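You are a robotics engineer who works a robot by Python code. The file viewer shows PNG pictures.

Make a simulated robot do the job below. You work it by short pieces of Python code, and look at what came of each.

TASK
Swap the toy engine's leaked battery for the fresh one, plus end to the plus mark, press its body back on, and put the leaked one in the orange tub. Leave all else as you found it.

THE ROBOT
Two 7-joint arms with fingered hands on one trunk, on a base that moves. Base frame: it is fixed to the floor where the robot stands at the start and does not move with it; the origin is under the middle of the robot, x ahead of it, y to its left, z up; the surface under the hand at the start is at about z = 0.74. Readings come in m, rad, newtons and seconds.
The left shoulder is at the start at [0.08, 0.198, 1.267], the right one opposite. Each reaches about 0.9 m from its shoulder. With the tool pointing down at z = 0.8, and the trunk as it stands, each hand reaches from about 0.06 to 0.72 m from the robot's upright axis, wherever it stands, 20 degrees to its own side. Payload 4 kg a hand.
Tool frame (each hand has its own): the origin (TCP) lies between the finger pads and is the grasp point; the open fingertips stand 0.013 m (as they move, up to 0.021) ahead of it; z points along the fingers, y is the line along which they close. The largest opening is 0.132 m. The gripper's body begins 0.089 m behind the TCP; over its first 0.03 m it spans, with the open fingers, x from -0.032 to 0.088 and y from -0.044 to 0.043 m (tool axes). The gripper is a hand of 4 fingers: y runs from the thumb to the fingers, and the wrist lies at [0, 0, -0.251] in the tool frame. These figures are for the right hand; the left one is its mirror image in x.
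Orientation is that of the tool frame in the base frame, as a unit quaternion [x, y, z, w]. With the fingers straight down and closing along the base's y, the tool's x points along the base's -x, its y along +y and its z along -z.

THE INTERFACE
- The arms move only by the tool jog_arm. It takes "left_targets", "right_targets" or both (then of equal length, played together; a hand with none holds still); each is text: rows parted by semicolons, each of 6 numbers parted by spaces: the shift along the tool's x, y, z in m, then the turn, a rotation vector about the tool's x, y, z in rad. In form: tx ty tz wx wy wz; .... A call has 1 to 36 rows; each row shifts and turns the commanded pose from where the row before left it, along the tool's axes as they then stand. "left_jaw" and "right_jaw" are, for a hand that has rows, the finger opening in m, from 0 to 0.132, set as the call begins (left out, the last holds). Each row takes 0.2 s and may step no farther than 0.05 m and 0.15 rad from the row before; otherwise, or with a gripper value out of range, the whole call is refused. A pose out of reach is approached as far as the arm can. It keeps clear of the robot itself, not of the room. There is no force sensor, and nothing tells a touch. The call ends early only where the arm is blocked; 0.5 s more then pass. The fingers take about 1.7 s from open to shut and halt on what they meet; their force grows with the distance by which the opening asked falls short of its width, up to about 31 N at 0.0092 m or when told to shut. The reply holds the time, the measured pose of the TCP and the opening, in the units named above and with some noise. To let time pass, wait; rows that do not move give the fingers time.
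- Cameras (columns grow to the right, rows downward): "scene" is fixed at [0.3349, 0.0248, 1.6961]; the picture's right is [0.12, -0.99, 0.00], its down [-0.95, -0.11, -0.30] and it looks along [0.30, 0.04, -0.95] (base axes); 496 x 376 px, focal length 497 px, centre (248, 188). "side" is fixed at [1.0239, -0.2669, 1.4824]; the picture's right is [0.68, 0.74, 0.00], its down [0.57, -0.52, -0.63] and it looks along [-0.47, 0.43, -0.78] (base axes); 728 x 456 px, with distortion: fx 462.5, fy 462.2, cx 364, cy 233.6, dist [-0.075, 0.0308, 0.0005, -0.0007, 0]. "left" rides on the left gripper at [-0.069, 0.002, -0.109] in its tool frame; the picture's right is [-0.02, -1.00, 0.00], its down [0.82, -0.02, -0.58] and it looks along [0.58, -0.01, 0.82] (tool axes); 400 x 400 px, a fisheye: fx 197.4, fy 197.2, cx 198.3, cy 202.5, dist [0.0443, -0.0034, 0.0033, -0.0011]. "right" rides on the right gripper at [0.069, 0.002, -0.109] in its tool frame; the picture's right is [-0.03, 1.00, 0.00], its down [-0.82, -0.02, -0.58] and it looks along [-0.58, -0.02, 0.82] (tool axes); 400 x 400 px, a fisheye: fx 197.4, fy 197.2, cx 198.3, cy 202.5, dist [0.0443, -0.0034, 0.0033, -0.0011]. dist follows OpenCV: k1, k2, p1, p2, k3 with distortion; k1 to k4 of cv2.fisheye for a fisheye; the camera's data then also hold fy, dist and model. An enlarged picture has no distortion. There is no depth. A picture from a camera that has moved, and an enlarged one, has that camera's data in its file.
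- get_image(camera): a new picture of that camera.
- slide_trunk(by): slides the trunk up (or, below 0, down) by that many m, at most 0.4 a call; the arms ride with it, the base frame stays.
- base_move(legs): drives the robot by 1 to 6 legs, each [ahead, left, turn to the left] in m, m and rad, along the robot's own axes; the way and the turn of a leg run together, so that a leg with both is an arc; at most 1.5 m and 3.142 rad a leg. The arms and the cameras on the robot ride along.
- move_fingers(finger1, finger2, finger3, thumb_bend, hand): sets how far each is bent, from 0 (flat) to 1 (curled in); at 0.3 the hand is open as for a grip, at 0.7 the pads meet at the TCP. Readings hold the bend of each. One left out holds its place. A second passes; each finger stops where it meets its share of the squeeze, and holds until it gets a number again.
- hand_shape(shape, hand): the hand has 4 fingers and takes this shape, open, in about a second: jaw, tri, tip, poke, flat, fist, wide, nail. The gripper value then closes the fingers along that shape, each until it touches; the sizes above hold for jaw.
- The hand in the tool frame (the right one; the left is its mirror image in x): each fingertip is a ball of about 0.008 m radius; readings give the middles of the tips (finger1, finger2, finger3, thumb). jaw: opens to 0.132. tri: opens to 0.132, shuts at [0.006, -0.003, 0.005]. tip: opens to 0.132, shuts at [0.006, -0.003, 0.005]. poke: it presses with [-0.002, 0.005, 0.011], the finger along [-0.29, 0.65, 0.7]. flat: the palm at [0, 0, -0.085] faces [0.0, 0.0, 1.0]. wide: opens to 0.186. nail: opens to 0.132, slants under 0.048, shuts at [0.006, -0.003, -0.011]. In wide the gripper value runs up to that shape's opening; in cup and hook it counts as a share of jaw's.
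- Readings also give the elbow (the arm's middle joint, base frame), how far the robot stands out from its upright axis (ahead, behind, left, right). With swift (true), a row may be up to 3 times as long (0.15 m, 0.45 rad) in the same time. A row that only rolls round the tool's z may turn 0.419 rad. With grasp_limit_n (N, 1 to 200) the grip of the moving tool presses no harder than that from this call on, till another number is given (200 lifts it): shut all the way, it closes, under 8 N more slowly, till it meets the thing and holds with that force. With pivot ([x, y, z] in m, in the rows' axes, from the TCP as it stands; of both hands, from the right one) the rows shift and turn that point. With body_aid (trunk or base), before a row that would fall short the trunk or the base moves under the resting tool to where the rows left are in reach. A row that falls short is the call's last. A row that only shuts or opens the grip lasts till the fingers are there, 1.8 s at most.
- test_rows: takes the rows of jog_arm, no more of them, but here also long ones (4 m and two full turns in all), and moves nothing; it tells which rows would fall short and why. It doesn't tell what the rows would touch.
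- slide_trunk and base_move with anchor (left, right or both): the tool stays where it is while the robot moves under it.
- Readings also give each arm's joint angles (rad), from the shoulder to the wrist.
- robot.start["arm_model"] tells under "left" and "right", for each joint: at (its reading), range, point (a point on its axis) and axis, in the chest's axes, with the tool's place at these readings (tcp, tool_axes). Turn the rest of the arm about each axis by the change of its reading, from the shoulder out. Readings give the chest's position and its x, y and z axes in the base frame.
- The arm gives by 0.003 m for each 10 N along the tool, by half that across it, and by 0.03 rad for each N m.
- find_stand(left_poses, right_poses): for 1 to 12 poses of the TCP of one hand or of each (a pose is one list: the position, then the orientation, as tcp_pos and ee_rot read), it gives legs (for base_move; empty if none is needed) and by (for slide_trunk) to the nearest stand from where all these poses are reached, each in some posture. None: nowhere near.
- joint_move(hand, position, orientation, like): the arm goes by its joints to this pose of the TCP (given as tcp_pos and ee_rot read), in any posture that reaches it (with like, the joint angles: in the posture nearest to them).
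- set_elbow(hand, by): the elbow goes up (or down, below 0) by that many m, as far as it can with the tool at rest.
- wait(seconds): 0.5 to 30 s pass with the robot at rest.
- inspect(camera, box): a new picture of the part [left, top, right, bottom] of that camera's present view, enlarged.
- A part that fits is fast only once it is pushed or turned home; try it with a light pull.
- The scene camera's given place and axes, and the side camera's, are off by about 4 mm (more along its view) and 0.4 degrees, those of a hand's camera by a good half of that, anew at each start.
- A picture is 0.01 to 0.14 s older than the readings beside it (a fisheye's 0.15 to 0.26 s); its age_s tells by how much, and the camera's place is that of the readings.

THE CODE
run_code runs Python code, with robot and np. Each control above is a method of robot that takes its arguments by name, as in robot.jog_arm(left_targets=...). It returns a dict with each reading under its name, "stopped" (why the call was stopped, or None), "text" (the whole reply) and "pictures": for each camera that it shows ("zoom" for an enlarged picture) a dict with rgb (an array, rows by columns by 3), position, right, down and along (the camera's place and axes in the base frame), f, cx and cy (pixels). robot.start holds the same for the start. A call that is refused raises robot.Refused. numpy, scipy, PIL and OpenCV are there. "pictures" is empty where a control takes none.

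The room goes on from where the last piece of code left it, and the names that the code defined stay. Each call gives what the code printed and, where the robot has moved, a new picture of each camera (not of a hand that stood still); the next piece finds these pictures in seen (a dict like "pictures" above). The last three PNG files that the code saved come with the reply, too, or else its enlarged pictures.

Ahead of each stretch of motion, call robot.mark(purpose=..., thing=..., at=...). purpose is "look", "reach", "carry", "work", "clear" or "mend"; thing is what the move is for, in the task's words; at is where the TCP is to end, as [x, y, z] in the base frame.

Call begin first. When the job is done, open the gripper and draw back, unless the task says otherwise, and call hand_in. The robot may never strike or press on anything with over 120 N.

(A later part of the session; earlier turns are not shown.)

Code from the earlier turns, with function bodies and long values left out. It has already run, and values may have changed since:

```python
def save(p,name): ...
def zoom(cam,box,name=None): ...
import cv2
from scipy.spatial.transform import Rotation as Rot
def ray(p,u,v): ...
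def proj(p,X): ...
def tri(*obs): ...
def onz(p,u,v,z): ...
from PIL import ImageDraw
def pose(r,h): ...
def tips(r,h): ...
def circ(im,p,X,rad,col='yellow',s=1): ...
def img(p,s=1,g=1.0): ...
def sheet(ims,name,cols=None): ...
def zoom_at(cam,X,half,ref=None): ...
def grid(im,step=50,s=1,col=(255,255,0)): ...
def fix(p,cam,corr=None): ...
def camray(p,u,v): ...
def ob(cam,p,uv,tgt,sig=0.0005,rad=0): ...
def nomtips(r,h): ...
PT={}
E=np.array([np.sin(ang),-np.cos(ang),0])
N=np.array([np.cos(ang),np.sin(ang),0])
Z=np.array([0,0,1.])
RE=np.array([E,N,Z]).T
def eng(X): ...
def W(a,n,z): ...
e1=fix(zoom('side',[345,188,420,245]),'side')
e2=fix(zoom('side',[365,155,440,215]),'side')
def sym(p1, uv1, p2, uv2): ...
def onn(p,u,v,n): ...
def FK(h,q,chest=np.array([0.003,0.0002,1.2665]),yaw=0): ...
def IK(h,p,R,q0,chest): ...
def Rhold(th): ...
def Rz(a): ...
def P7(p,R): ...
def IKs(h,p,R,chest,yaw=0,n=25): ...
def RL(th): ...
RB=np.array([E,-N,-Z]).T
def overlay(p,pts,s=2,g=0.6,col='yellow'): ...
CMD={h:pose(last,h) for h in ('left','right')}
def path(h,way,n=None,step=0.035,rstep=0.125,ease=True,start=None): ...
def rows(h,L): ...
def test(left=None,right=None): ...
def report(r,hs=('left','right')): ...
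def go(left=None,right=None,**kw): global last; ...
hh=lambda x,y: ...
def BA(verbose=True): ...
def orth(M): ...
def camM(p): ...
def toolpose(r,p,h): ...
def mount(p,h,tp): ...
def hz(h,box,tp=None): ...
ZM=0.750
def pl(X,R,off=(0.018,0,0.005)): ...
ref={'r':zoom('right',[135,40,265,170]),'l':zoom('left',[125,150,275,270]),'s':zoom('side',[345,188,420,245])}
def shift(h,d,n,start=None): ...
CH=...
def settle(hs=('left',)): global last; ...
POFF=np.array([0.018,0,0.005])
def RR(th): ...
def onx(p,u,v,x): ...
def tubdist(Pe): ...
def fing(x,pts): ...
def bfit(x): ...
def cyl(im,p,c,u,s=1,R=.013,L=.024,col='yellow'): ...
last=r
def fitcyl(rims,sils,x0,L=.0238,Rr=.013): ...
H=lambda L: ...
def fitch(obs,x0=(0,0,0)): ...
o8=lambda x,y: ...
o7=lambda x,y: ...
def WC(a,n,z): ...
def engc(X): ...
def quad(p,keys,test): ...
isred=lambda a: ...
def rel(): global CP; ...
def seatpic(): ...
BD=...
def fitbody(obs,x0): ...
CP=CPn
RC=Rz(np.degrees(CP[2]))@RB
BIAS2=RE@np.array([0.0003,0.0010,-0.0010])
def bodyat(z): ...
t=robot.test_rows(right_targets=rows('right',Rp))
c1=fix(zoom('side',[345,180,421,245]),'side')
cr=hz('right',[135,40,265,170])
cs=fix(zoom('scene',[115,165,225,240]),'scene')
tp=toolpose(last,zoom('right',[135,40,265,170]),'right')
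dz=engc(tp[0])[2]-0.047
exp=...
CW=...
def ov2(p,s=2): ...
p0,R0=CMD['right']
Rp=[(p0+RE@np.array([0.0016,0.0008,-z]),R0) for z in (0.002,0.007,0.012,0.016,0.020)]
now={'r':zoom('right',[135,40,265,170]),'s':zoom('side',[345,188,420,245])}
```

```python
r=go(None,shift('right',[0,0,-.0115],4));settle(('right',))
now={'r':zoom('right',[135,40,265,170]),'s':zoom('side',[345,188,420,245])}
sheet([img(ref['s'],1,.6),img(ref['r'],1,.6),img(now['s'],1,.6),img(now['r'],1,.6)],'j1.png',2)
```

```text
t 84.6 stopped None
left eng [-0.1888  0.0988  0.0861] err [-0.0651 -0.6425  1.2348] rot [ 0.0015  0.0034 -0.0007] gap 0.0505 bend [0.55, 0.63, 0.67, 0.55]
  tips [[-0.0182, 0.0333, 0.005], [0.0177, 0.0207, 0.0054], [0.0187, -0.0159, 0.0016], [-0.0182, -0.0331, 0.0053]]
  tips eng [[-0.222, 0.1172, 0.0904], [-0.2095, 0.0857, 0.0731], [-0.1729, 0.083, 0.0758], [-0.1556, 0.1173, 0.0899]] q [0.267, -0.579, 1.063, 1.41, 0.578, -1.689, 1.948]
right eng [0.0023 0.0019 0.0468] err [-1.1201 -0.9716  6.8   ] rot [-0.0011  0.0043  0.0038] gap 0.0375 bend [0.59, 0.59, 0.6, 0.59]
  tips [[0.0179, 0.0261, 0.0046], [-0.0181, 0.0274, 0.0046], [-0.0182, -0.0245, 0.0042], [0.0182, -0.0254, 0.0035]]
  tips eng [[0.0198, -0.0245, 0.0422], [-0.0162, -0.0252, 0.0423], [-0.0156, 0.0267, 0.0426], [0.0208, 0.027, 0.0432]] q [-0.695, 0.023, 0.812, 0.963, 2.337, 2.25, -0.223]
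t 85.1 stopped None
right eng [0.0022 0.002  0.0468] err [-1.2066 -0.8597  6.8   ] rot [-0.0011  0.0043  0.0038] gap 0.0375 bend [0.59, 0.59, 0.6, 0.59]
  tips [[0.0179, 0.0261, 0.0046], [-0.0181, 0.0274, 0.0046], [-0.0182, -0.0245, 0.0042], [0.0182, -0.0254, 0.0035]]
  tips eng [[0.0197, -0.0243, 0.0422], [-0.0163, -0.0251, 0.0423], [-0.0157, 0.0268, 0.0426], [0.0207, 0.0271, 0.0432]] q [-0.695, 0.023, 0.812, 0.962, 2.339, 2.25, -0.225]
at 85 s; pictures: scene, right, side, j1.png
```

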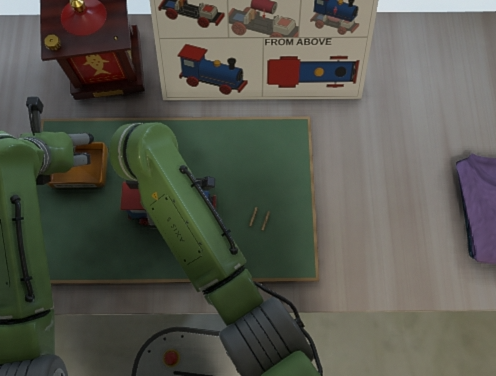

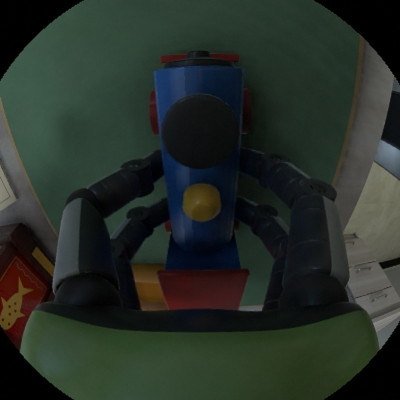

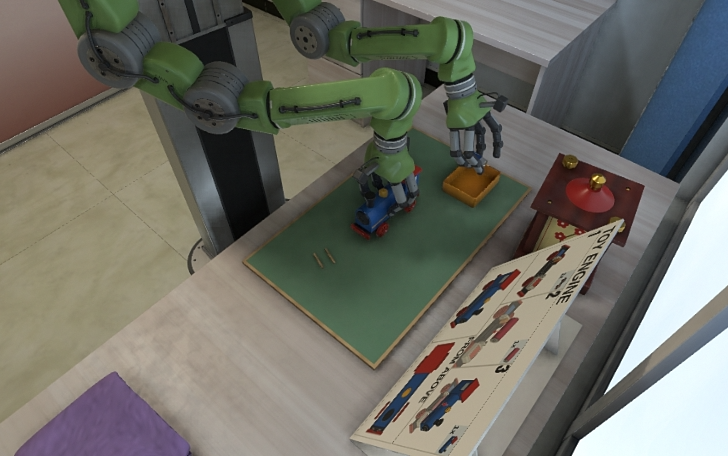

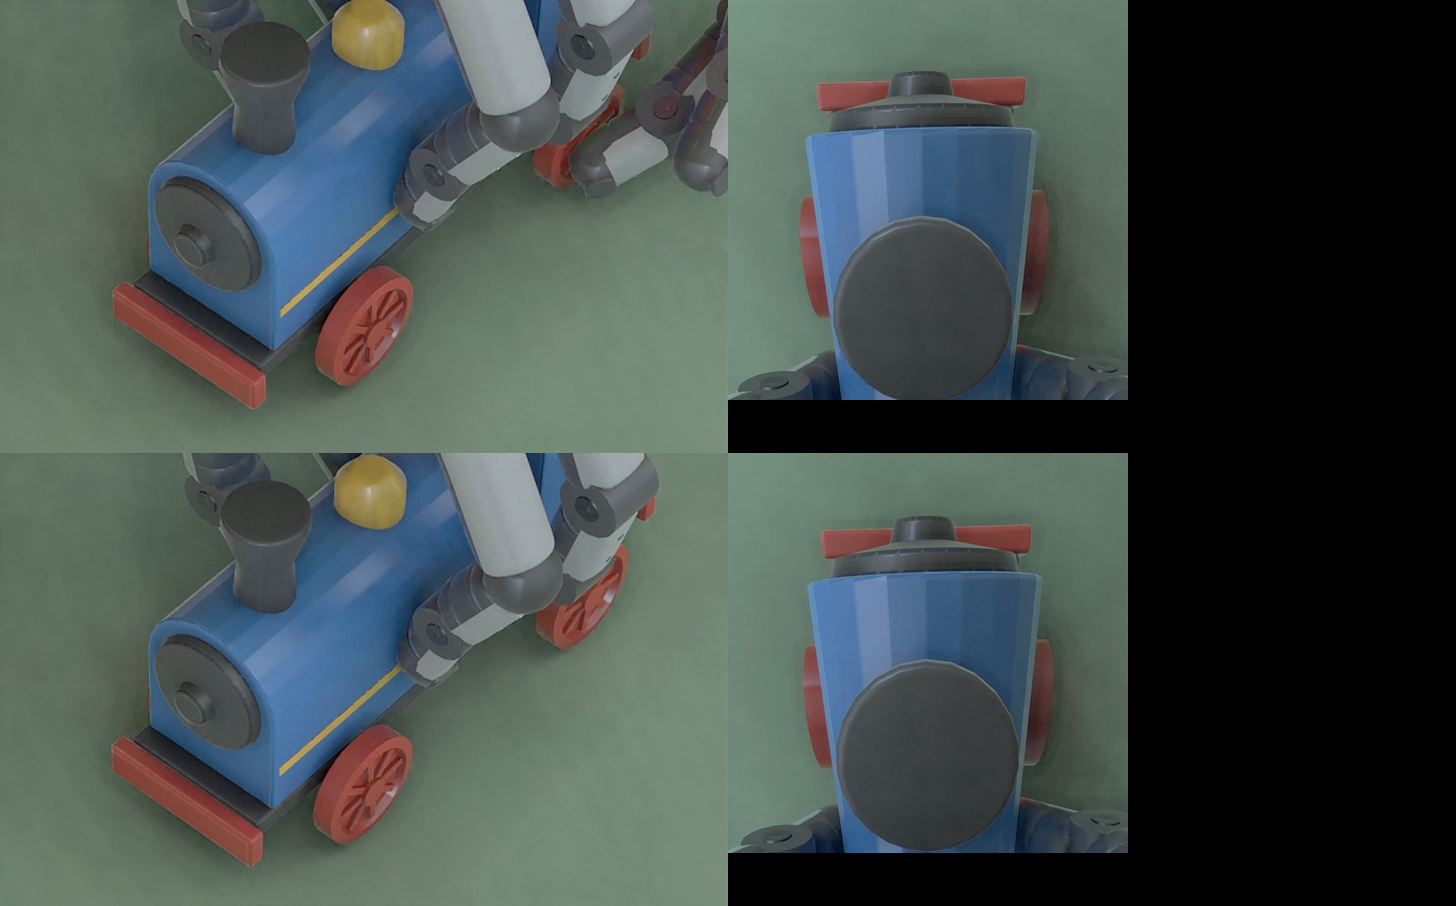

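```python
before=now;cs0=zoom('scene',[112,178,177,232])
robot.mark(purpose="work",thing="toy engine's body: light pull to check that it is fast",at=(CMD['right'][0]+Z*.0105).round(4).tolist())
r=go(None,shift('right',[0,0,.0105],3));settle(('right',))
now={'r':zoom('right',[135,40,265,170]),'s':zoom('side',[345,188,420,245])};cs1=zoom('scene',[112,178,177,232])
sheet([img(before['s'],1,.6),img(cs0,1,.6),img(now['s'],1,.6),img(cs1,1,.6)],'j1.png',2)
def off(a,b,box):
    A=cv2.cvtColor(np.asarray(a['rgb']),cv2.COLOR_RGB2GRAY).astype(np.float32);B=cv2.cvtColor(np.asarray(b['rgb']),cv2.COLOR_RGB2GRAY).astype(np.float32)
    x0,y0,x1,y1=box;m=cv2.matchTemplate(B,A[y0:y1,x0:x1],cv2.TM_CCOEFF_NORMED);y,x=np.unravel_index(m.argmax(),m.shape);return x-x0,y-y0,round(float(m.max()),2)
for nm,bx in (('smokebox',(150,180,265,295)),('buffer',(110,300,200,380)),('front wheel',(315,290,410,390)),('rear wheel',(540,155,610,200))): print(nm,off(before['s'],now['s'],bx))
```

```text
t 86.0 stopped None
left eng [-0.1883  0.1007  0.0859] err [0.3874 1.3159 1.0348] rot [-0.003   0.0017 -0.0012] gap 0.0505 bend [0.55, 0.63, 0.67, 0.55]
  tips [[-0.0182, 0.0333, 0.005], [0.0177, 0.0207, 0.0054], [0.0187, -0.0159, 0.0016], [-0.0182, -0.0331, 0.0053]]
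  tips eng [[-0.2216, 0.1192, 0.09], [-0.2091, 0.0876, 0.0729], [-0.1725, 0.0849, 0.0757], [-0.1552, 0.1192, 0.0897]] q [0.269, -0.581, 1.065, 1.412, 0.578, -1.691, 1.95]
right eng [ 0.0023 -0.      0.0506] err [-1.064  -2.8943  0.1   ] rot [-0.0026  0.003  -0.0005] gap 0.0375 bend [0.59, 0.59, 0.6, 0.59]
  tips [[0.0179, 0.0261, 0.0046], [-0.0181, 0.0274, 0.0046], [-0.0182, -0.0245, 0.0042], [0.0182, -0.0254, 0.0035]]
  tips eng [[0.0197, -0.0265, 0.046], [-0.0163, -0.0271, 0.0461], [-0.0154, 0.0248, 0.0464], [0.021, 0.025, 0.047]] q [-0.695, 0.014, 0.833, 0.963, 2.32, 2.276, -0.241]
t 86.5 stopped None
right eng [0.0015 0.0018 0.0511] err [-1.8398 -1.081   0.6   ] rot [-0.0041  0.0017  0.0009] gap 0.0375 bend [0.59, 0.59, 0.6, 0.59]
  tips [[0.0179, 0.0261, 0.0046], [-0.0181, 0.0274, 0.0046], [-0.0182, -0.0245, 0.0042], [0.0182, -0.0254, 0.0035]]
  tips eng [[0.019, -0.0246, 0.0466], [-0.017, -0.0253, 0.0466], [-0.0162, 0.0266, 0.0468], [0.0202, 0.0269, 0.0475]] q [-0.695, 0.017, 0.829, 0.962, 2.321, 2.274, -0.239]
smokebox (np.int64(-1), np.int64(-10), 0.99)
buffer (np.int64(4), np.int64(-6), 0.98)
front wheel (np.int64(-1), np.int64(-10), 0.95)
rear wheel (np.int64(0), np.int64(-10), 0.96)
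at 87 s; pictures: scene, right, side, j1.png
```

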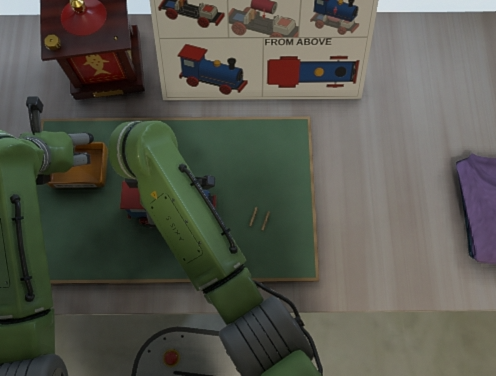

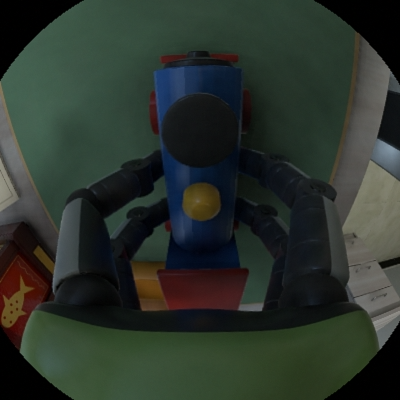

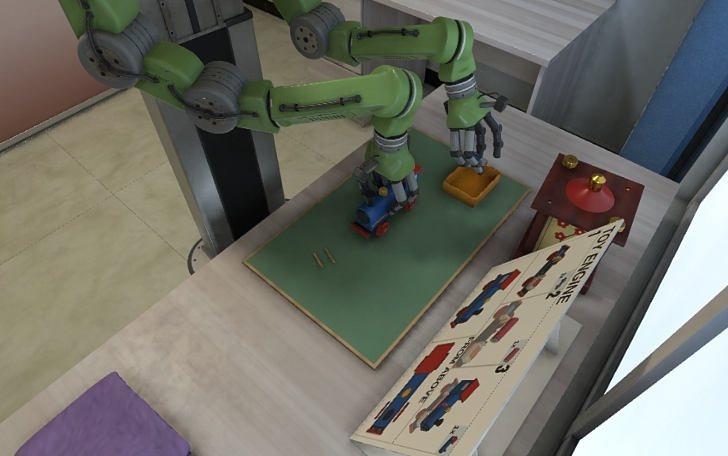

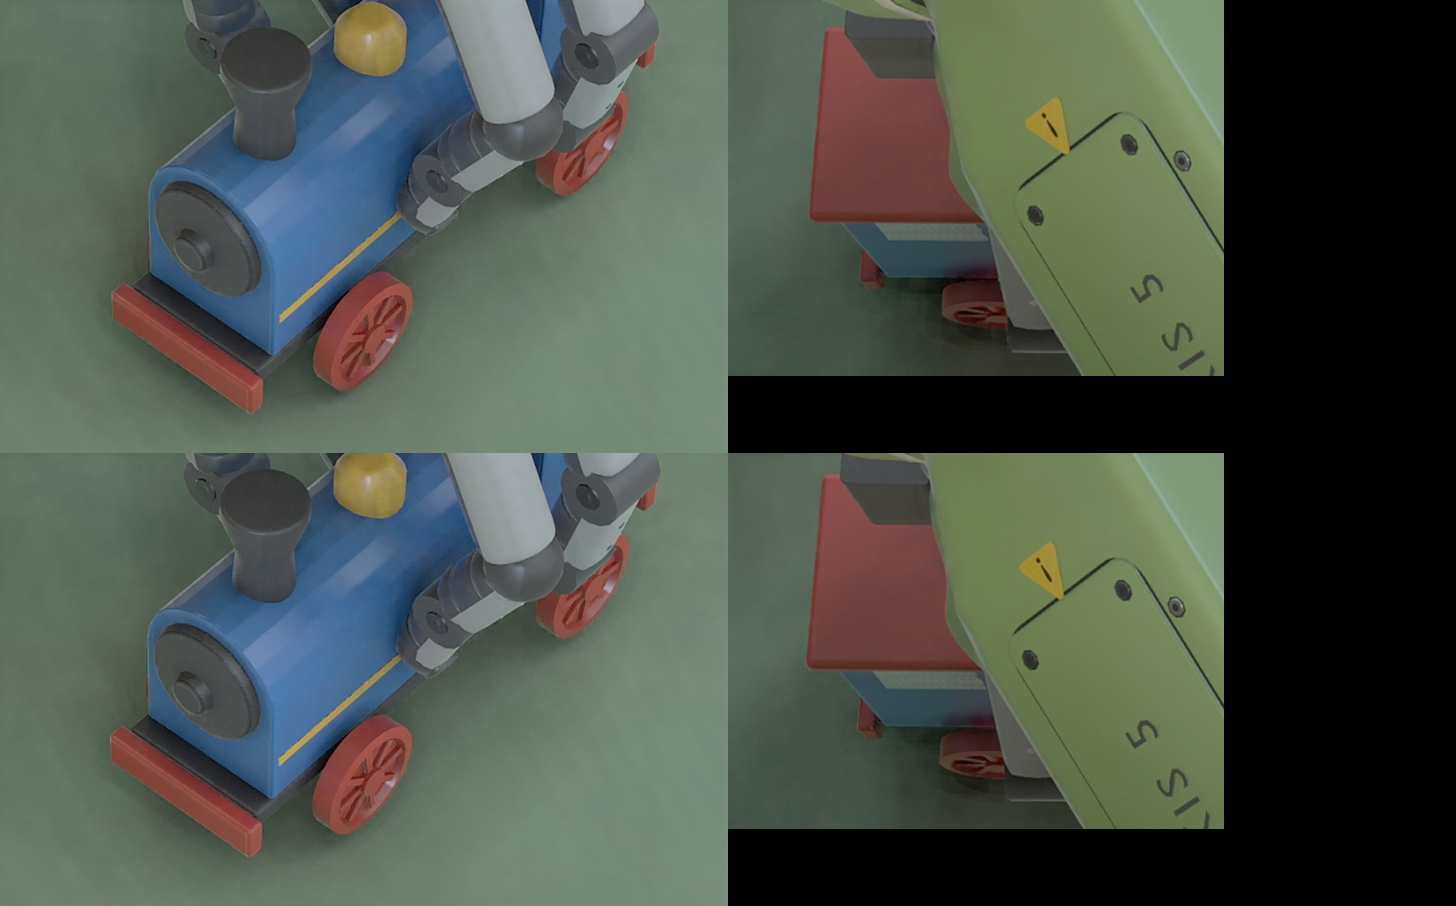

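```python
robot.mark(purpose="carry",thing="toy engine: set it back on its wheels",at=(CMD['right'][0]-Z*.006).round(4).tolist())
r=go(None,shift('right',[0,0,-.006],2))
p0,R0=CMD['right'];away=(np.array([0.52,0.03,0.92]),R0)
Rp=[CMD['right']]+path('right',[(p0+Z*.045,R0),(p0+Z*.092+E*.01-N*.005,R0),away],step=0.04)
t=robot.test_rows(right_targets=rows('right',Rp));print(t['text'],len(Rp))
print([eng(p).round(3).tolist() for p,R in Rp])
if 'every row is in reach' in t['text']:
    robot.mark(purpose="clear",thing="toy engine",at=away[0].round(4).tolist())
    r=go(None,Rp,right_jaw=0.08)
    lt=hz('left',[115,125,275,285]);st=fix(zoom('side',[430,135,515,215]),'side')
    TW=[PT[k] for k in PT if k.startswith('tub')]
    sheet([grid(overlay(lt,TW),50,2),overlay(st,TW,1)],'j1.png')
```

```text
t 87.8 stopped None
left eng [-0.1884  0.1007  0.0856] err [0.2882 1.3286 0.7348] rot [-0.003   0.0017 -0.0012] gap 0.0505 bend [0.55, 0.63, 0.67, 0.55]
  tips [[-0.0182, 0.0333, 0.005], [0.0177, 0.0207, 0.0054], [0.0187, -0.0159, 0.0016], [-0.0182, -0.0331, 0.0053]]
  tips eng [[-0.2217, 0.1192, 0.0897], [-0.2092, 0.0876, 0.0726], [-0.1726, 0.0849, 0.0754], [-0.1553, 0.1193, 0.0894]] q [0.267, -0.581, 1.063, 1.412, 0.578, -1.691, 1.948]
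right eng [0.0036 0.0009 0.0459] err [ 0.1669 -1.943   1.4   ] rot [-0.0013  0.0015  0.0009] gap 0.0375 bend [0.59, 0.59, 0.6, 0.59]
  tips [[0.0179, 0.0261, 0.0046], [-0.0181, 0.0274, 0.0046], [-0.0182, -0.0245, 0.0042], [0.0182, -0.0254, 0.0035]]
  tips eng [[0.021, -0.0255, 0.0413], [-0.015, -0.0262, 0.0414], [-0.0142, 0.0257, 0.0417], [0.0222, 0.026, 0.0423]] q [-0.695, 0.017, 0.815, 0.965, 2.332, 2.257, -0.229]
every row is in reach
right fingertips at the last pose, as now bent (base frame): [[0.494, 0.009, 0.915], [0.491, 0.044, 0.916], [0.541, 0.05, 0.916], [0.545, 0.014, 0.916]] 9
[[0.003, 0.003, 0.044], [0.003, 0.003, 0.072], [0.004, 0.002, 0.104], [0.013, -0.002, 0.137], [0.03, -0.011, 0.149], [0.057, -0.024, 0.159], [0.09, -0.041, 0.166], [0.126, -0.059, 0.169], [0.162, -0.078, 0.17]]
t 91.5 stopped None
left eng [-0.188   0.101   0.0856] err [0.7231 1.5753 0.7348] rot [-0.0029  0.0032  0.0012] gap 0.0505 bend [0.55, 0.63, 0.67, 0.55]
  tips [[-0.0182, 0.0333, 0.005], [0.0177, 0.0207, 0.0054], [0.0187, -0.0159, 0.0016], [-0.0182, -0.0331, 0.0053]]
  tips eng [[-0.2213, 0.1194, 0.0898], [-0.2087, 0.0878, 0.0726], [-0.1721, 0.0852, 0.0754], [-0.1549, 0.1196, 0.0893]] q [0.267, -0.579, 1.07, 1.412, 0.581, -1.702, 1.955]
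right eng [ 0.1615 -0.0794  0.1692] err [-0.4144 -1.6608 -0.8   ] rot [-0.0009  0.0072  0.0009] gap 0.0789 bend [0.46, 0.46, 0.46, 0.46]
  tips [[0.0183, 0.0483, 0.0051], [-0.0186, 0.0472, 0.0047], [-0.0185, -0.0485, 0.005], [0.0176, -0.0478, 0.0052]]
  tips eng [[0.179, -0.128, 0.164], [0.1421, -0.1263, 0.1647], [0.1438, -0.0306, 0.1643], [0.1799, -0.0319, 0.1638]] q [-0.403, -0.803, 1.651, 1.199, 1.916, 2.793, -0.935]
at 92 s; pictures: scene, right, side, j1.png
```

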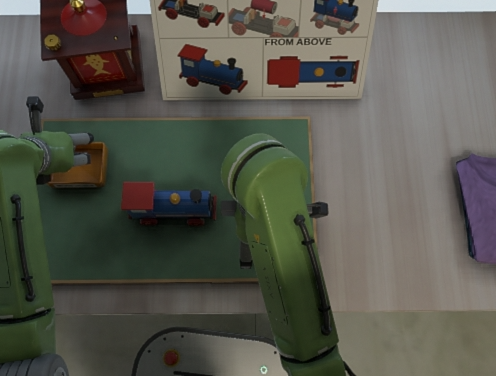

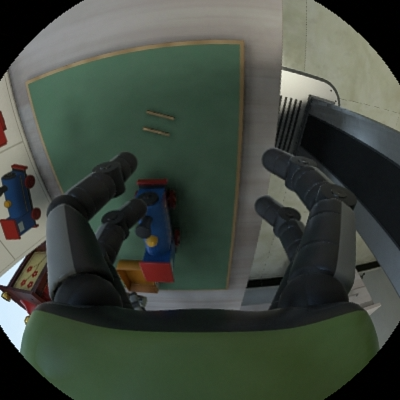

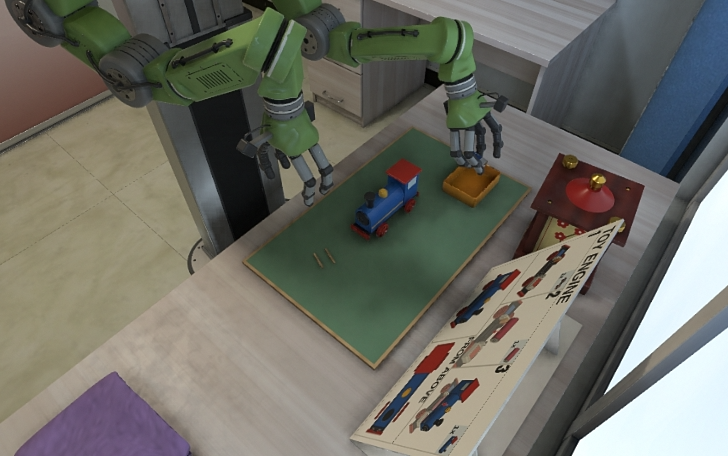

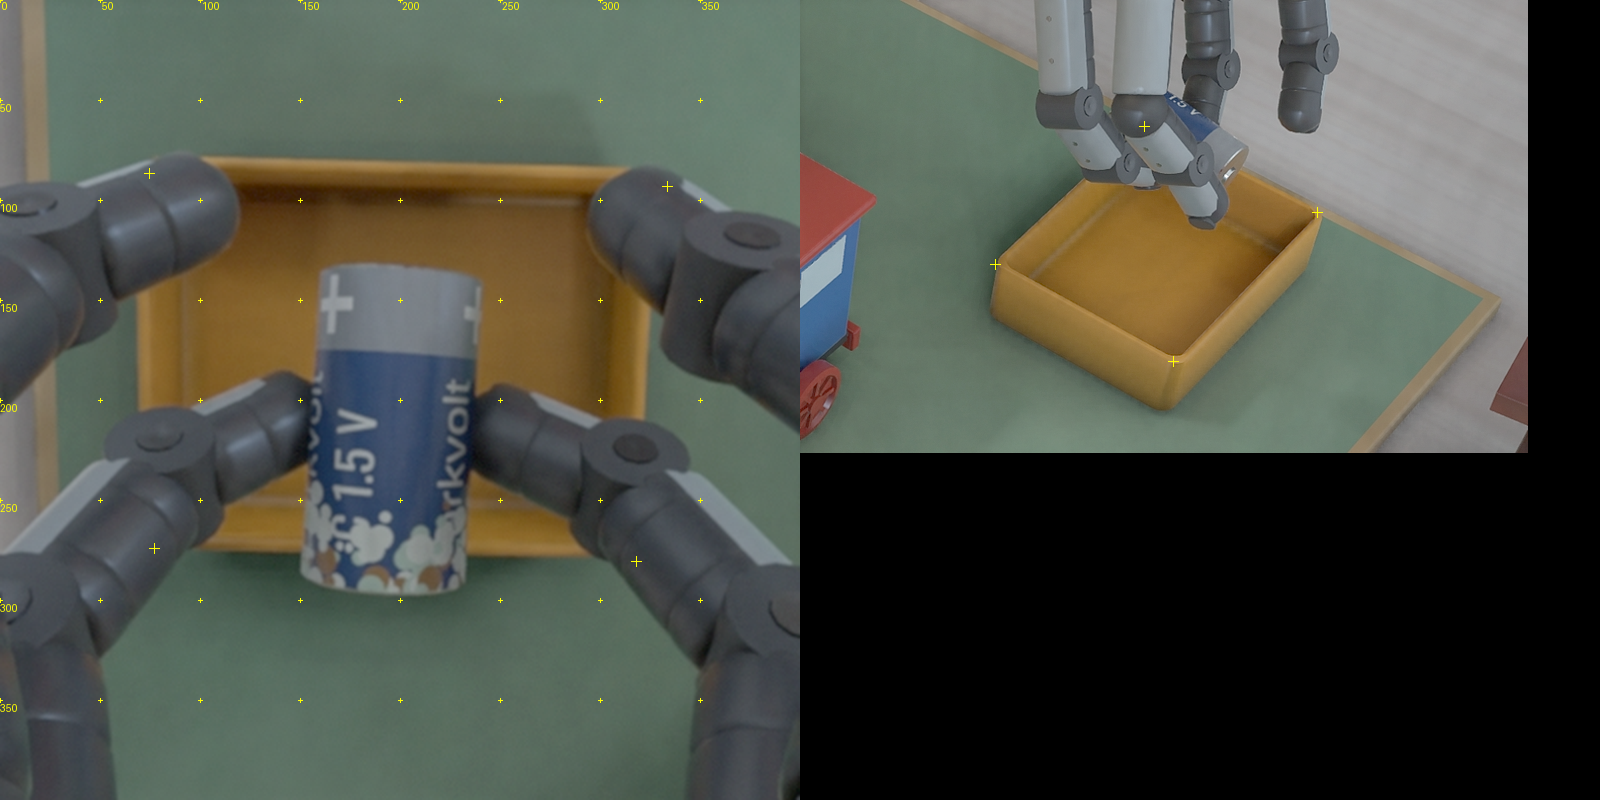

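```python
ed=[eng(onz(lt,*hh(*q),ZM+.0305)) for q in ((136,340),(646,350),(400,158),(250,553),(550,556))];print(np.array(ed))
T=tips(last,'left');c0=(T[1]+T[2])/2
c,ub,e=fitcyl([(lt,1,H([(322,268),(400,264),(478,276)])),(lt,-1,H([(301,572),(340,589),(400,595),(462,585)])),(st,1,[(448,150),(440,170),(425,183)])],[(lt,H([(316,340),(304,520),(478,340),(468,530)])),(st,[(395,108),(430,134)])],np.r_[c0+Z*.003,np.radians(7.3),-.1])
print('battery',eng(c),ub@RE,e,'pinch',eng(c0))
```

```text
[[-0.2452  0.0957  0.0305]
 [-0.137   0.0961  0.0305]
 [-0.1902  0.1346  0.0305]
 [-0.2212  0.0497  0.0305]
 [-0.1555  0.0503  0.0305]]
battery [-0.1901  0.0867  0.0799] [ 0.044   0.9754 -0.2162] 0.000845539993198856 pinch [-0.1904  0.0865  0.074 ]
at 92 s; pictures: none, as the robot has not moved
```

```python
X0=CMD['left'][0]+CMD['left'][1]@POFF
dz=eng(c0)[2]-0.0145
low=pl(X0-Z*dz+E*0.0003,Rz(90)@RL(33),POFF)
Lp=path('left',[pl(X0-Z*(dz-.012),Rz(90)@RL(33),POFF)],n=3)+[pl(X0-Z*(dz-.005),Rz(90)@RL(33),POFF),low]
t=robot.test_rows(left_targets=rows('left',Lp));print(t['text'])
if 'every row is in reach' in t['text']:
    robot.mark(purpose="carry",thing="leaked battery: put it in the orange tub",at=low[0].round(4).tolist())
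    r=go(Lp,None);settle(('left',))
    lt=hz('left',[100,115,290,295]);st=fix(zoom('side',[430,135,515,215]),'side')
    sheet([img(lt,2,.6),overlay(st,TW,1)],'j1.png')
```

```text
every row is in reach
left fingertips at the last pose, as now bent (base frame): [[0.663, 0.434, 0.783], [0.635, 0.417, 0.764], [0.638, 0.382, 0.766], [0.672, 0.369, 0.783]]
t 92.8 stopped None
left eng [-0.1878  0.0992  0.028 ] err [0.6038 1.0111 1.5181] rot [-0.0028  0.     -0.0001] gap 0.0505 bend [0.55, 0.63, 0.67, 0.55]
  tips [[-0.0182, 0.0333, 0.005], [0.0177, 0.0207, 0.0054], [0.0187, -0.0159, 0.0016], [-0.0182, -0.0331, 0.0053]]
  tips eng [[-0.2211, 0.1172, 0.0337], [-0.2085, 0.0873, 0.0139], [-0.1719, 0.0844, 0.0165], [-0.1547, 0.1174, 0.0334]] q [0.279, -0.59, 0.902, 1.415, 0.478, -1.374, 1.798]
right eng [ 0.1616 -0.0797  0.1691] err [-0.3533 -1.9711 -0.9   ] rot [0.0004 0.0056 0.0009] gap 0.0789 bend [0.46, 0.46, 0.46, 0.46]
  tips [[0.0183, 0.0483, 0.0051], [-0.0186, 0.0472, 0.0047], [-0.0185, -0.0485, 0.005], [0.0176, -0.0478, 0.0052]]
  tips eng [[0.179, -0.1283, 0.1639], [0.1422, -0.1266, 0.1645], [0.1439, -0.0309, 0.1642], [0.18, -0.0322, 0.1638]] q [-0.405, -0.803, 1.653, 1.196, 1.915, 2.793, -0.935]
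t 93.3 stopped None
left eng [-0.1877  0.099   0.0283] err [0.6776 0.8    1.8181] rot [-0.0028  0.     -0.0001] gap 0.0505 bend [0.55, 0.63, 0.67, 0.55]
  tips [[-0.0182, 0.0333, 0.005], [0.0177, 0.0207, 0.0054], [0.0187, -0.0159, 0.0016], [-0.0182, -0.0331, 0.0053]]
  tips eng [[-0.221, 0.117, 0.034], [-0.2084, 0.0871, 0.0142], [-0.1718, 0.0842, 0.0168], [-0.1546, 0.1172, 0.0337]] q [0.279, -0.59, 0.904, 1.415, 0.478, -1.374, 1.798]
at 93 s; pictures: scene, left, side, j1.png
```

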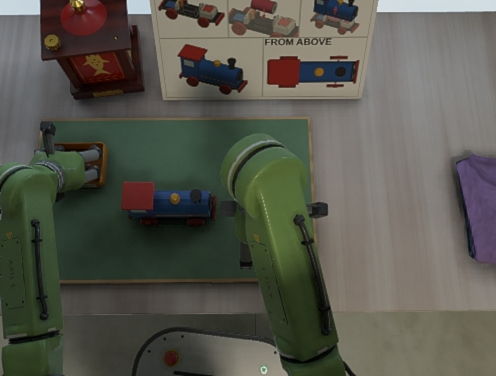

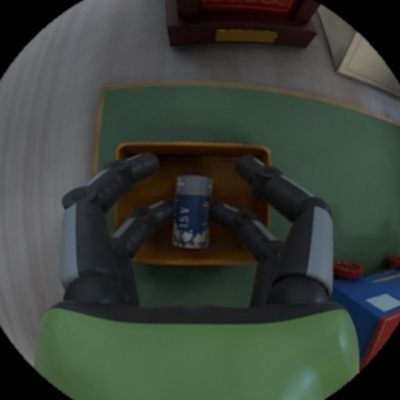

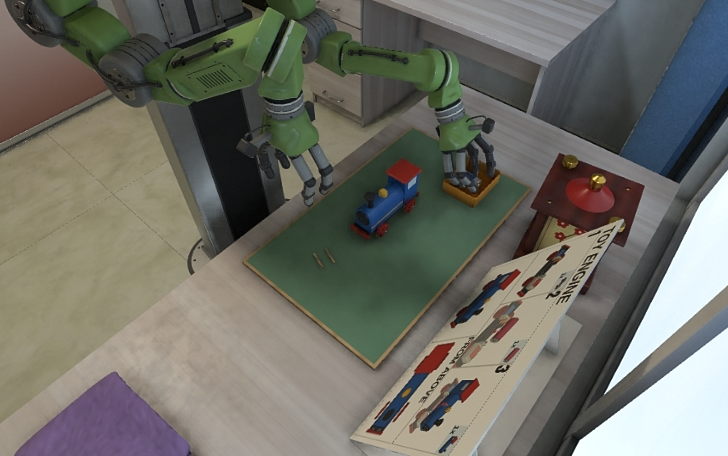

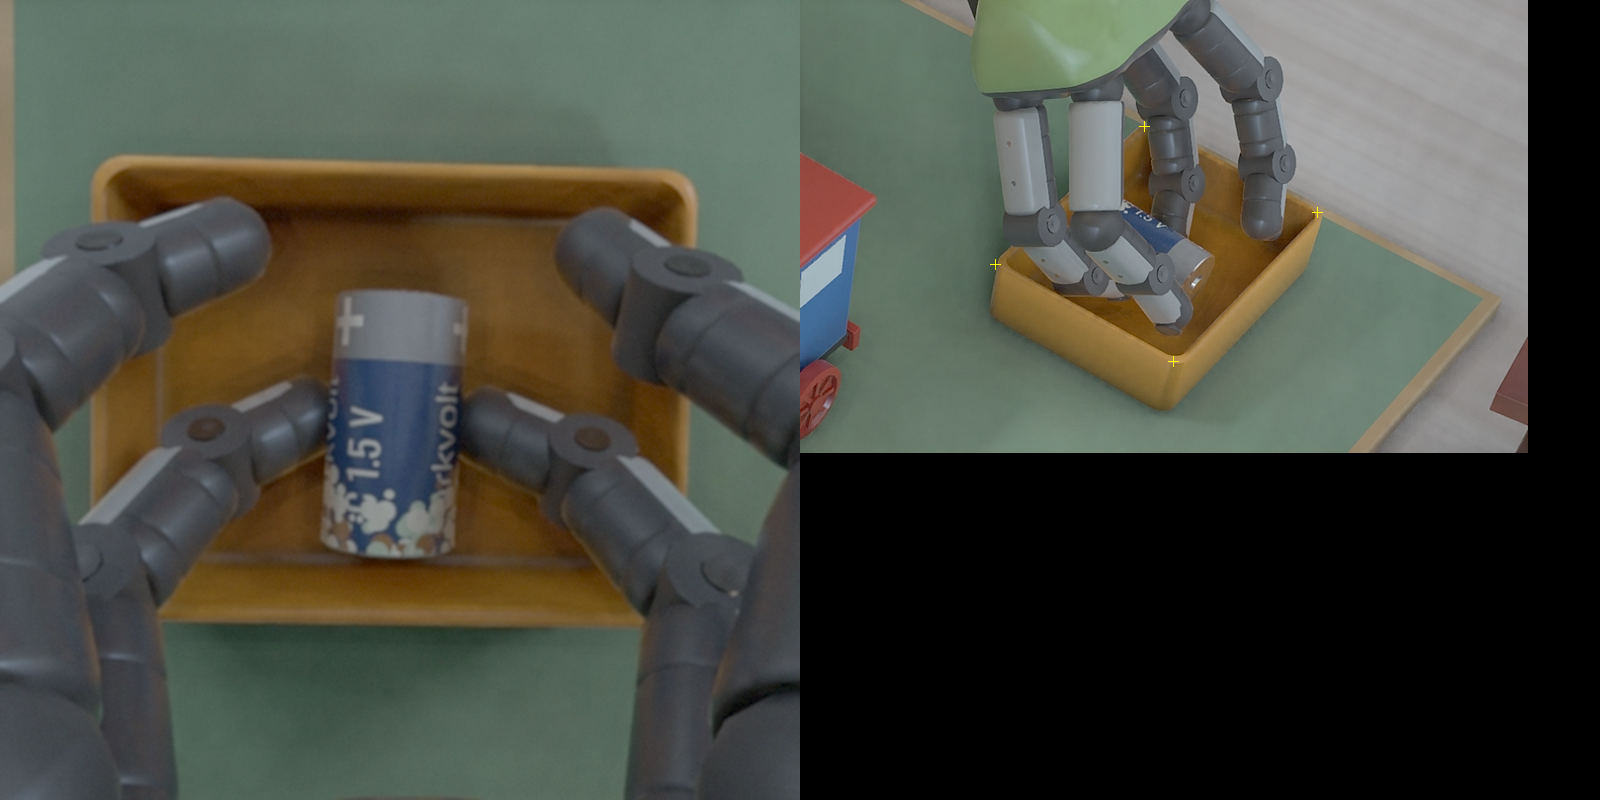

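```python
p0,R0=CMD['left'];back=(p0+Z*.14-N*.08,R0)
robot.mark(purpose="clear",thing="leaked battery in the orange tub",at=back[0].round(4).tolist())
r=robot.move_fingers(finger2=0.595,finger3=0.595,hand='left');last=r;report(r,['left'])
T=np.array(r['left_fingertips'])
if T[1,1]-T[2,1]>0.045:
    r=go([(p0+Z*z,R0) for z in (0.008,0.022,0.04)],None)
    Lp=path('left',[(p0+Z*.085-N*.02,R0),back],step=0.035)
    t=robot.test_rows(left_targets=rows('left',Lp));print(t['text'])
    if 'every row is in reach' in t['text']: r=go(Lp,None,left_jaw=0.1)
    last=robot.wait(seconds=1.5)
    st=fix(zoom('side',[430,135,515,215]),'side');f1=zoom('side',[345,188,420,245]);f2=zoom('side',[365,155,440,215]);f3=zoom('scene',[110,160,230,250])
    sheet([overlay(st,TW,1),img(f3,1,.6),img(e1,1,.6),img(f1,1,.6),img(e2,1,.6),img(f2,1,.6)],'j1.png',2)
```

```text
t 94.6 stopped None
left eng [-0.1877  0.0988  0.0284] err [0.7514 0.5889 1.9181] rot [-0.0053  0.0002 -0.0002] gap 0.0505 bend [0.55, 0.61, 0.58, 0.55]
  tips [[-0.0182, 0.0333, 0.005], [0.0184, 0.0232, 0.005], [0.0183, -0.0279, 0.0033], [-0.0182, -0.0331, 0.0053]]
  tips eng [[-0.221, 0.1168, 0.034], [-0.2109, 0.086, 0.0143], [-0.1598, 0.0852, 0.0157], [-0.1546, 0.117, 0.0338]] q [0.278, -0.59, 0.904, 1.415, 0.478, -1.375, 1.798]
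t 95.7 stopped None
left eng [-0.1884  0.0971  0.066 ] err [ 0.0267 -1.1329 -0.4819] rot [-0.0028  0.     -0.0001] gap 0.0505 bend [0.55, 0.59, 0.59, 0.55]
  tips [[-0.0182, 0.0333, 0.005], [0.0183, 0.0263, 0.0052], [0.0182, -0.0255, 0.0053], [-0.0182, -0.0331, 0.0053]]
  tips eng [[-0.2217, 0.1151, 0.0717], [-0.2147, 0.0845, 0.0517], [-0.1629, 0.0847, 0.0517], [-0.1553, 0.1153, 0.0714]] q [0.279, -0.628, 0.993, 1.466, 0.522, -1.501, 1.854]
right eng [ 0.1617 -0.0799  0.1691] err [-0.2795 -2.1822 -0.9   ] rot [0.0004 0.0056 0.0009] gap 0.0789 bend [0.46, 0.46, 0.46, 0.46]
  tips [[0.0183, 0.0483, 0.0051], [-0.0186, 0.0472, 0.0047], [-0.0185, -0.0485, 0.005], [0.0176, -0.0478, 0.0052]]
  tips eng [[0.1791, -0.1285, 0.1639], [0.1422, -0.1268, 0.1645], [0.144, -0.0311, 0.1642], [0.18, -0.0324, 0.1638]] q [-0.405, -0.803, 1.653, 1.196, 1.915, 2.793, -0.935]
every row is in reach
left fingertips at the last pose, as now bent (base frame): [[0.584, 0.424, 0.923], [0.555, 0.413, 0.904], [0.562, 0.361, 0.904], [0.593, 0.358, 0.923]]
t 97.4 stopped stopped in row 4 (right hand): the arm was blocked; the commanded pose is now the measured one
left eng [-0.1886  0.0734  0.1227] err [ -0.182   55.2018 -43.7819] rot [-0.0007  0.003  -0.0034] gap 0.0987 bend [0.4, 0.4, 0.4, 0.41]
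  tips [[-0.0178, 0.0564, 0.0055], [0.0177, 0.0566, 0.005], [0.0176, -0.0582, 0.0052], [-0.0184, -0.058, 0.0048]]
  tips eng [[-0.2449, 0.0915, 0.1279], [-0.2453, 0.0615, 0.109], [-0.1305, 0.0613, 0.1086], [-0.1305, 0.0913, 0.1285]] q [0.293, -0.756, 1.121, 1.599, 0.593, -1.67, 1.918]
right eng [ 0.1619 -0.0797  0.1689] err [-0.0558 -2.0092 -1.1   ] rot [0.0002 0.0028 0.0009] gap 0.0789 bend [0.46, 0.46, 0.46, 0.46]
  tips [[0.0183, 0.0483, 0.0051], [-0.0186, 0.0472, 0.0047], [-0.0185, -0.0485, 0.005], [0.0176, -0.0478, 0.0052]]
  tips eng [[0.1793, -0.1283, 0.1637], [0.1425, -0.1266, 0.1642], [0.1442, -0.0309, 0.164], [0.1803, -0.0322, 0.1637]] q [-0.405, -0.801, 1.649, 1.196, 1.915, 2.793, -0.935]
clock: 97.4
left_tcp_pos: [0.6254, 0.3969, 0.8727]
left_ee_rot: [-0.059, 0.957, 0.019, 0.283]
left_finger_gap: 0.0987
left_shape: tip
left_bend: [0.4, 0.4, 0.4, 0.41]
left_fingertips: [[-0.0178, 0.0564, 0.0055], [0.0177, 0.0566, 0.005], [0.0176, -0.0582, 0.0052], [-0.0184, -0.058, 0.0048]]
left_joint angles: [0.293, -0.756, 1.121, 1.599, 0.593, -1.67, 1.918]
left_elbow: [0.2056, 0.2933, 0.9991]
right_tcp_pos: [0.518, 0.0298, 0.9189]
right_ee_rot: [0.745, -0.667, -0.001, -0.001]
right_finger_gap: 0.0789
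right_shape: jaw
right_bend: [0.46, 0.46, 0.46, 0.46]
right_fingertips: [[0.0183, 0.0483, 0.0051], [-0.0186, 0.0472, 0.0047], [-0.0185, -0.0485, 0.005], [0.0176, -0.0478, 0.0052]]
right_joint angles: [-0.405, -0.801, 1.649, 1.196, 1.915, 2.793, -0.935]
right_elbow: [0.2516, -0.082, 1.0631]
left joints allow a turn about the tool's z of: [5.061, 0.0]
trunk travel left (down, up): [-0.675, 0.165]
robot x, y, heading: [0.143, 0.1043, -0.001]
stands out: [0.517, 0.275, 0.371, 0.318]
chest position: [0.1467, 0.1022, 1.2669]
chest axes: [[1.0, 0.0, -0.0013], [0.0, 1.0, -0.0004], [0.0013, 0.0004, 1.0]]
stopped in row 4 (right hand): the arm was blocked; the commanded pose is now the measured one
at 99 s; pictures: scene, left, side, j1.png
```

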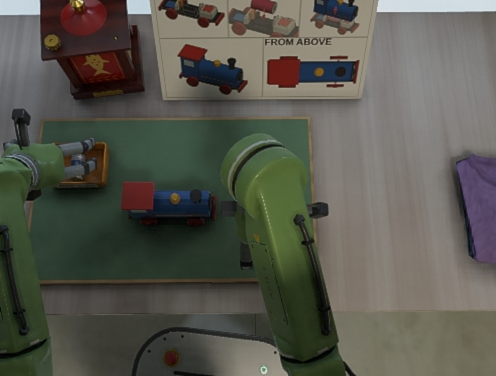

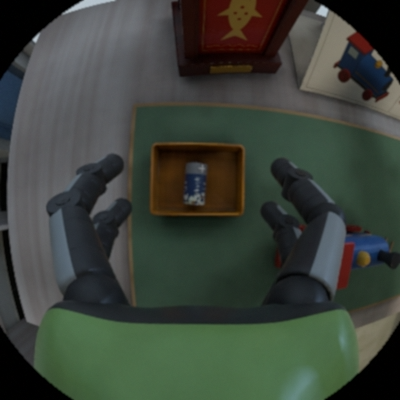

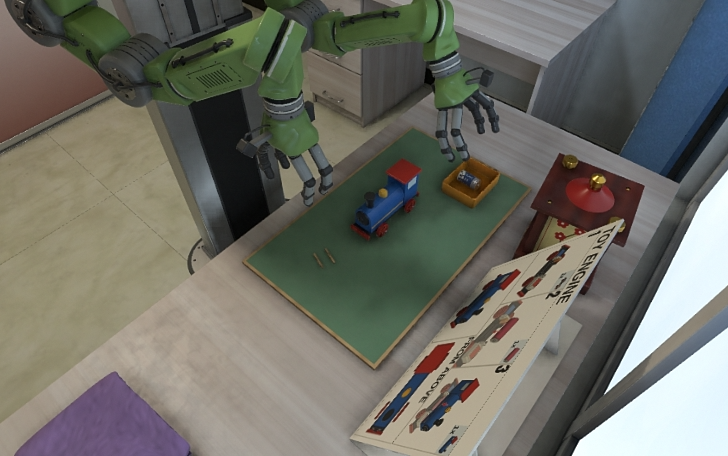

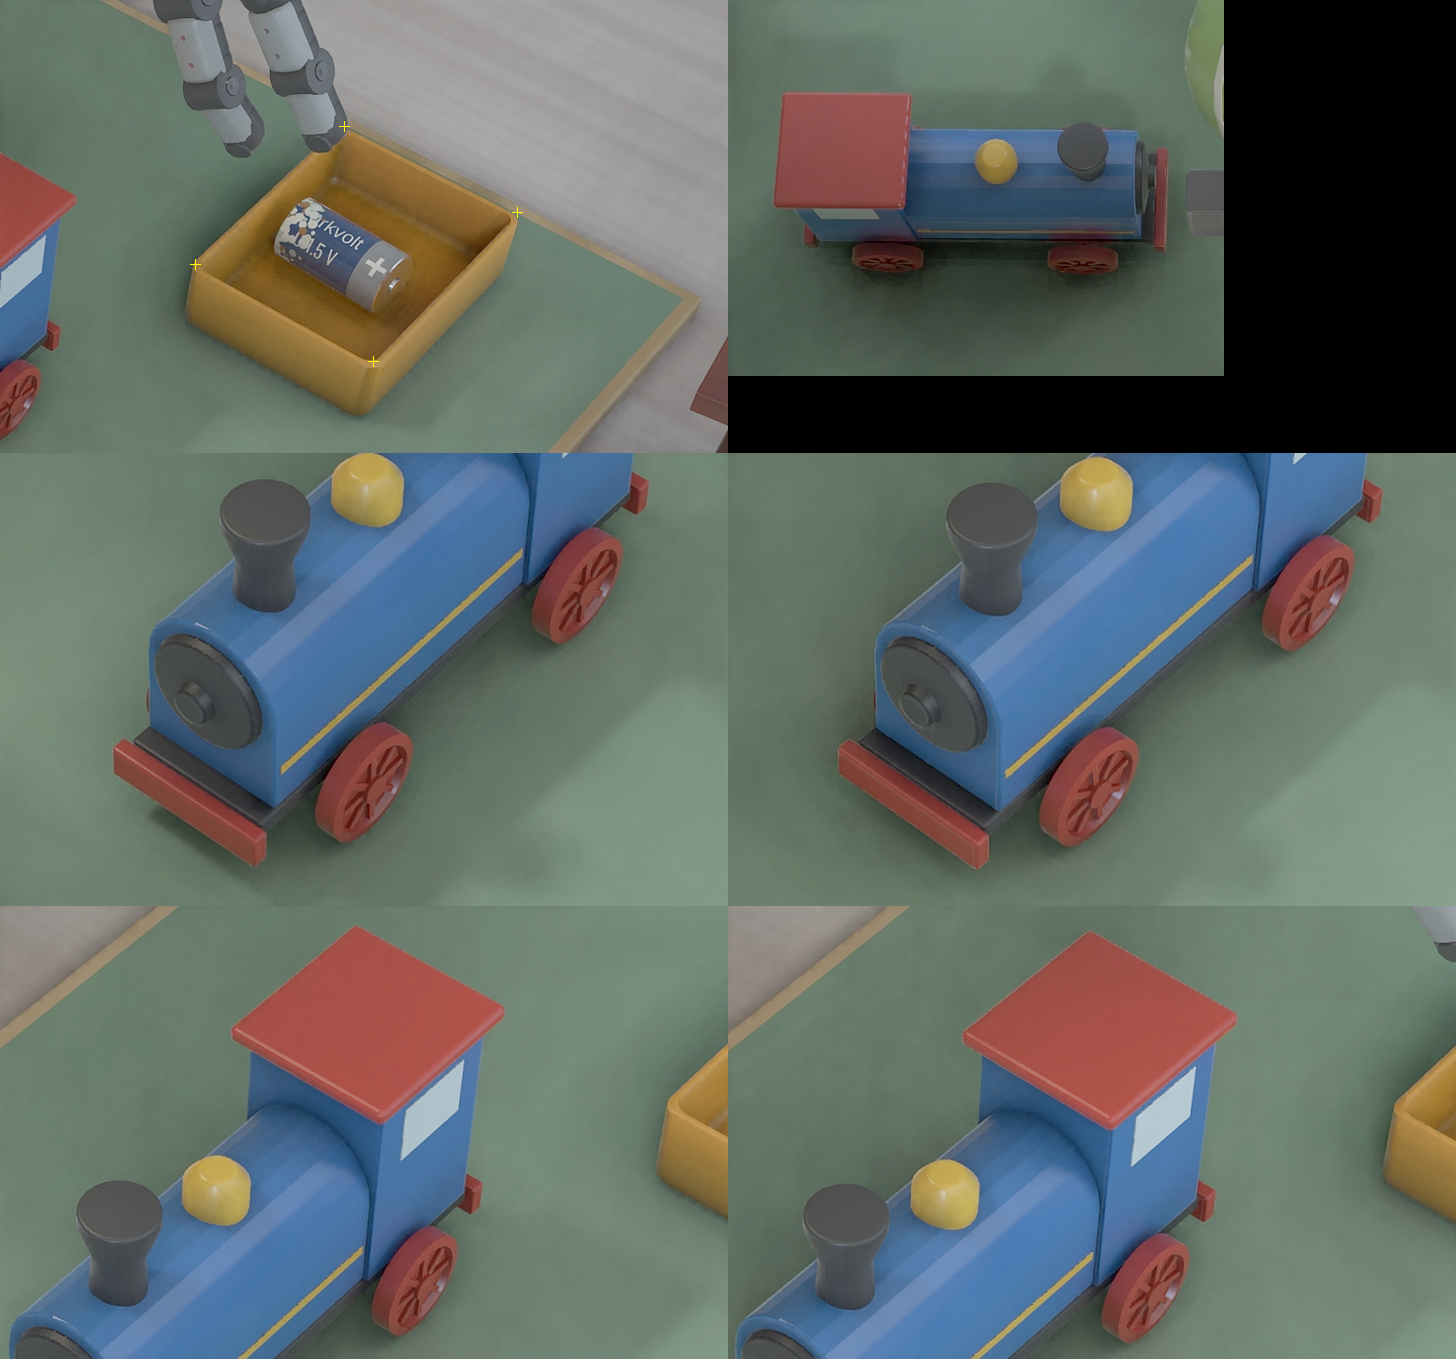

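```python
from PIL import Image
for cam in ["scene","side"]:
    r = robot.get_image(camera=cam)
    im = r["pictures"][cam]["rgb"]
    Image.fromarray(np.asarray(im).astype(np.uint8)).resize((im.shape[1]*2, im.shape[0]*2), Image.LANCZOS).save(f"final_{cam}.png")
print(r["text"][:1500])
```

```text
taken
at 99 s; pictures: final_scene.png, final_side.png
```

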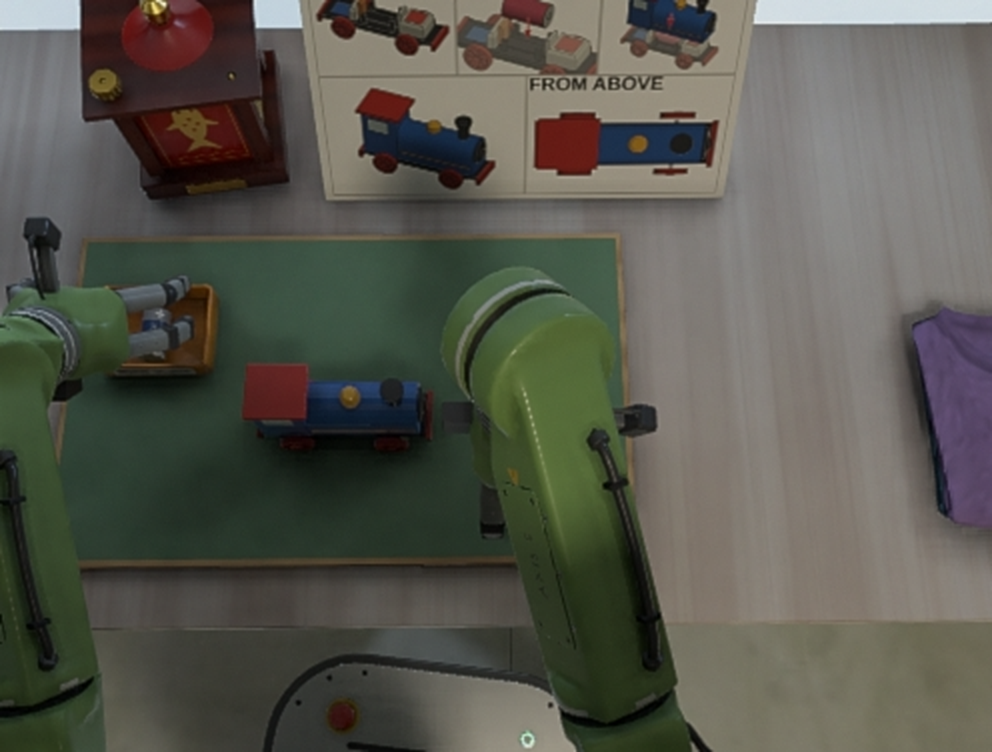

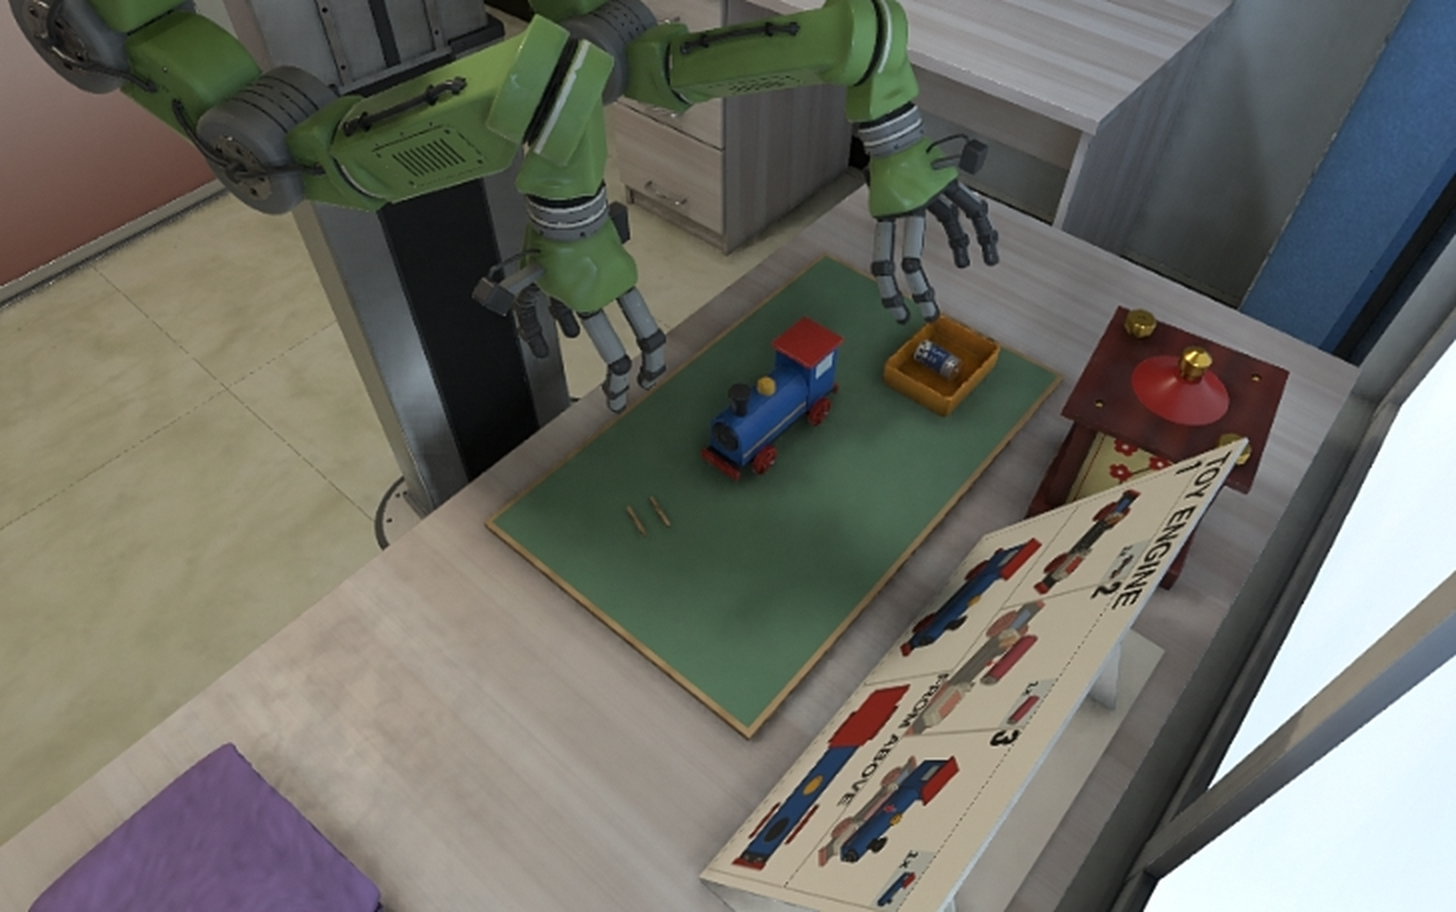

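Request:
hand_in()

```text
Handed in.
```

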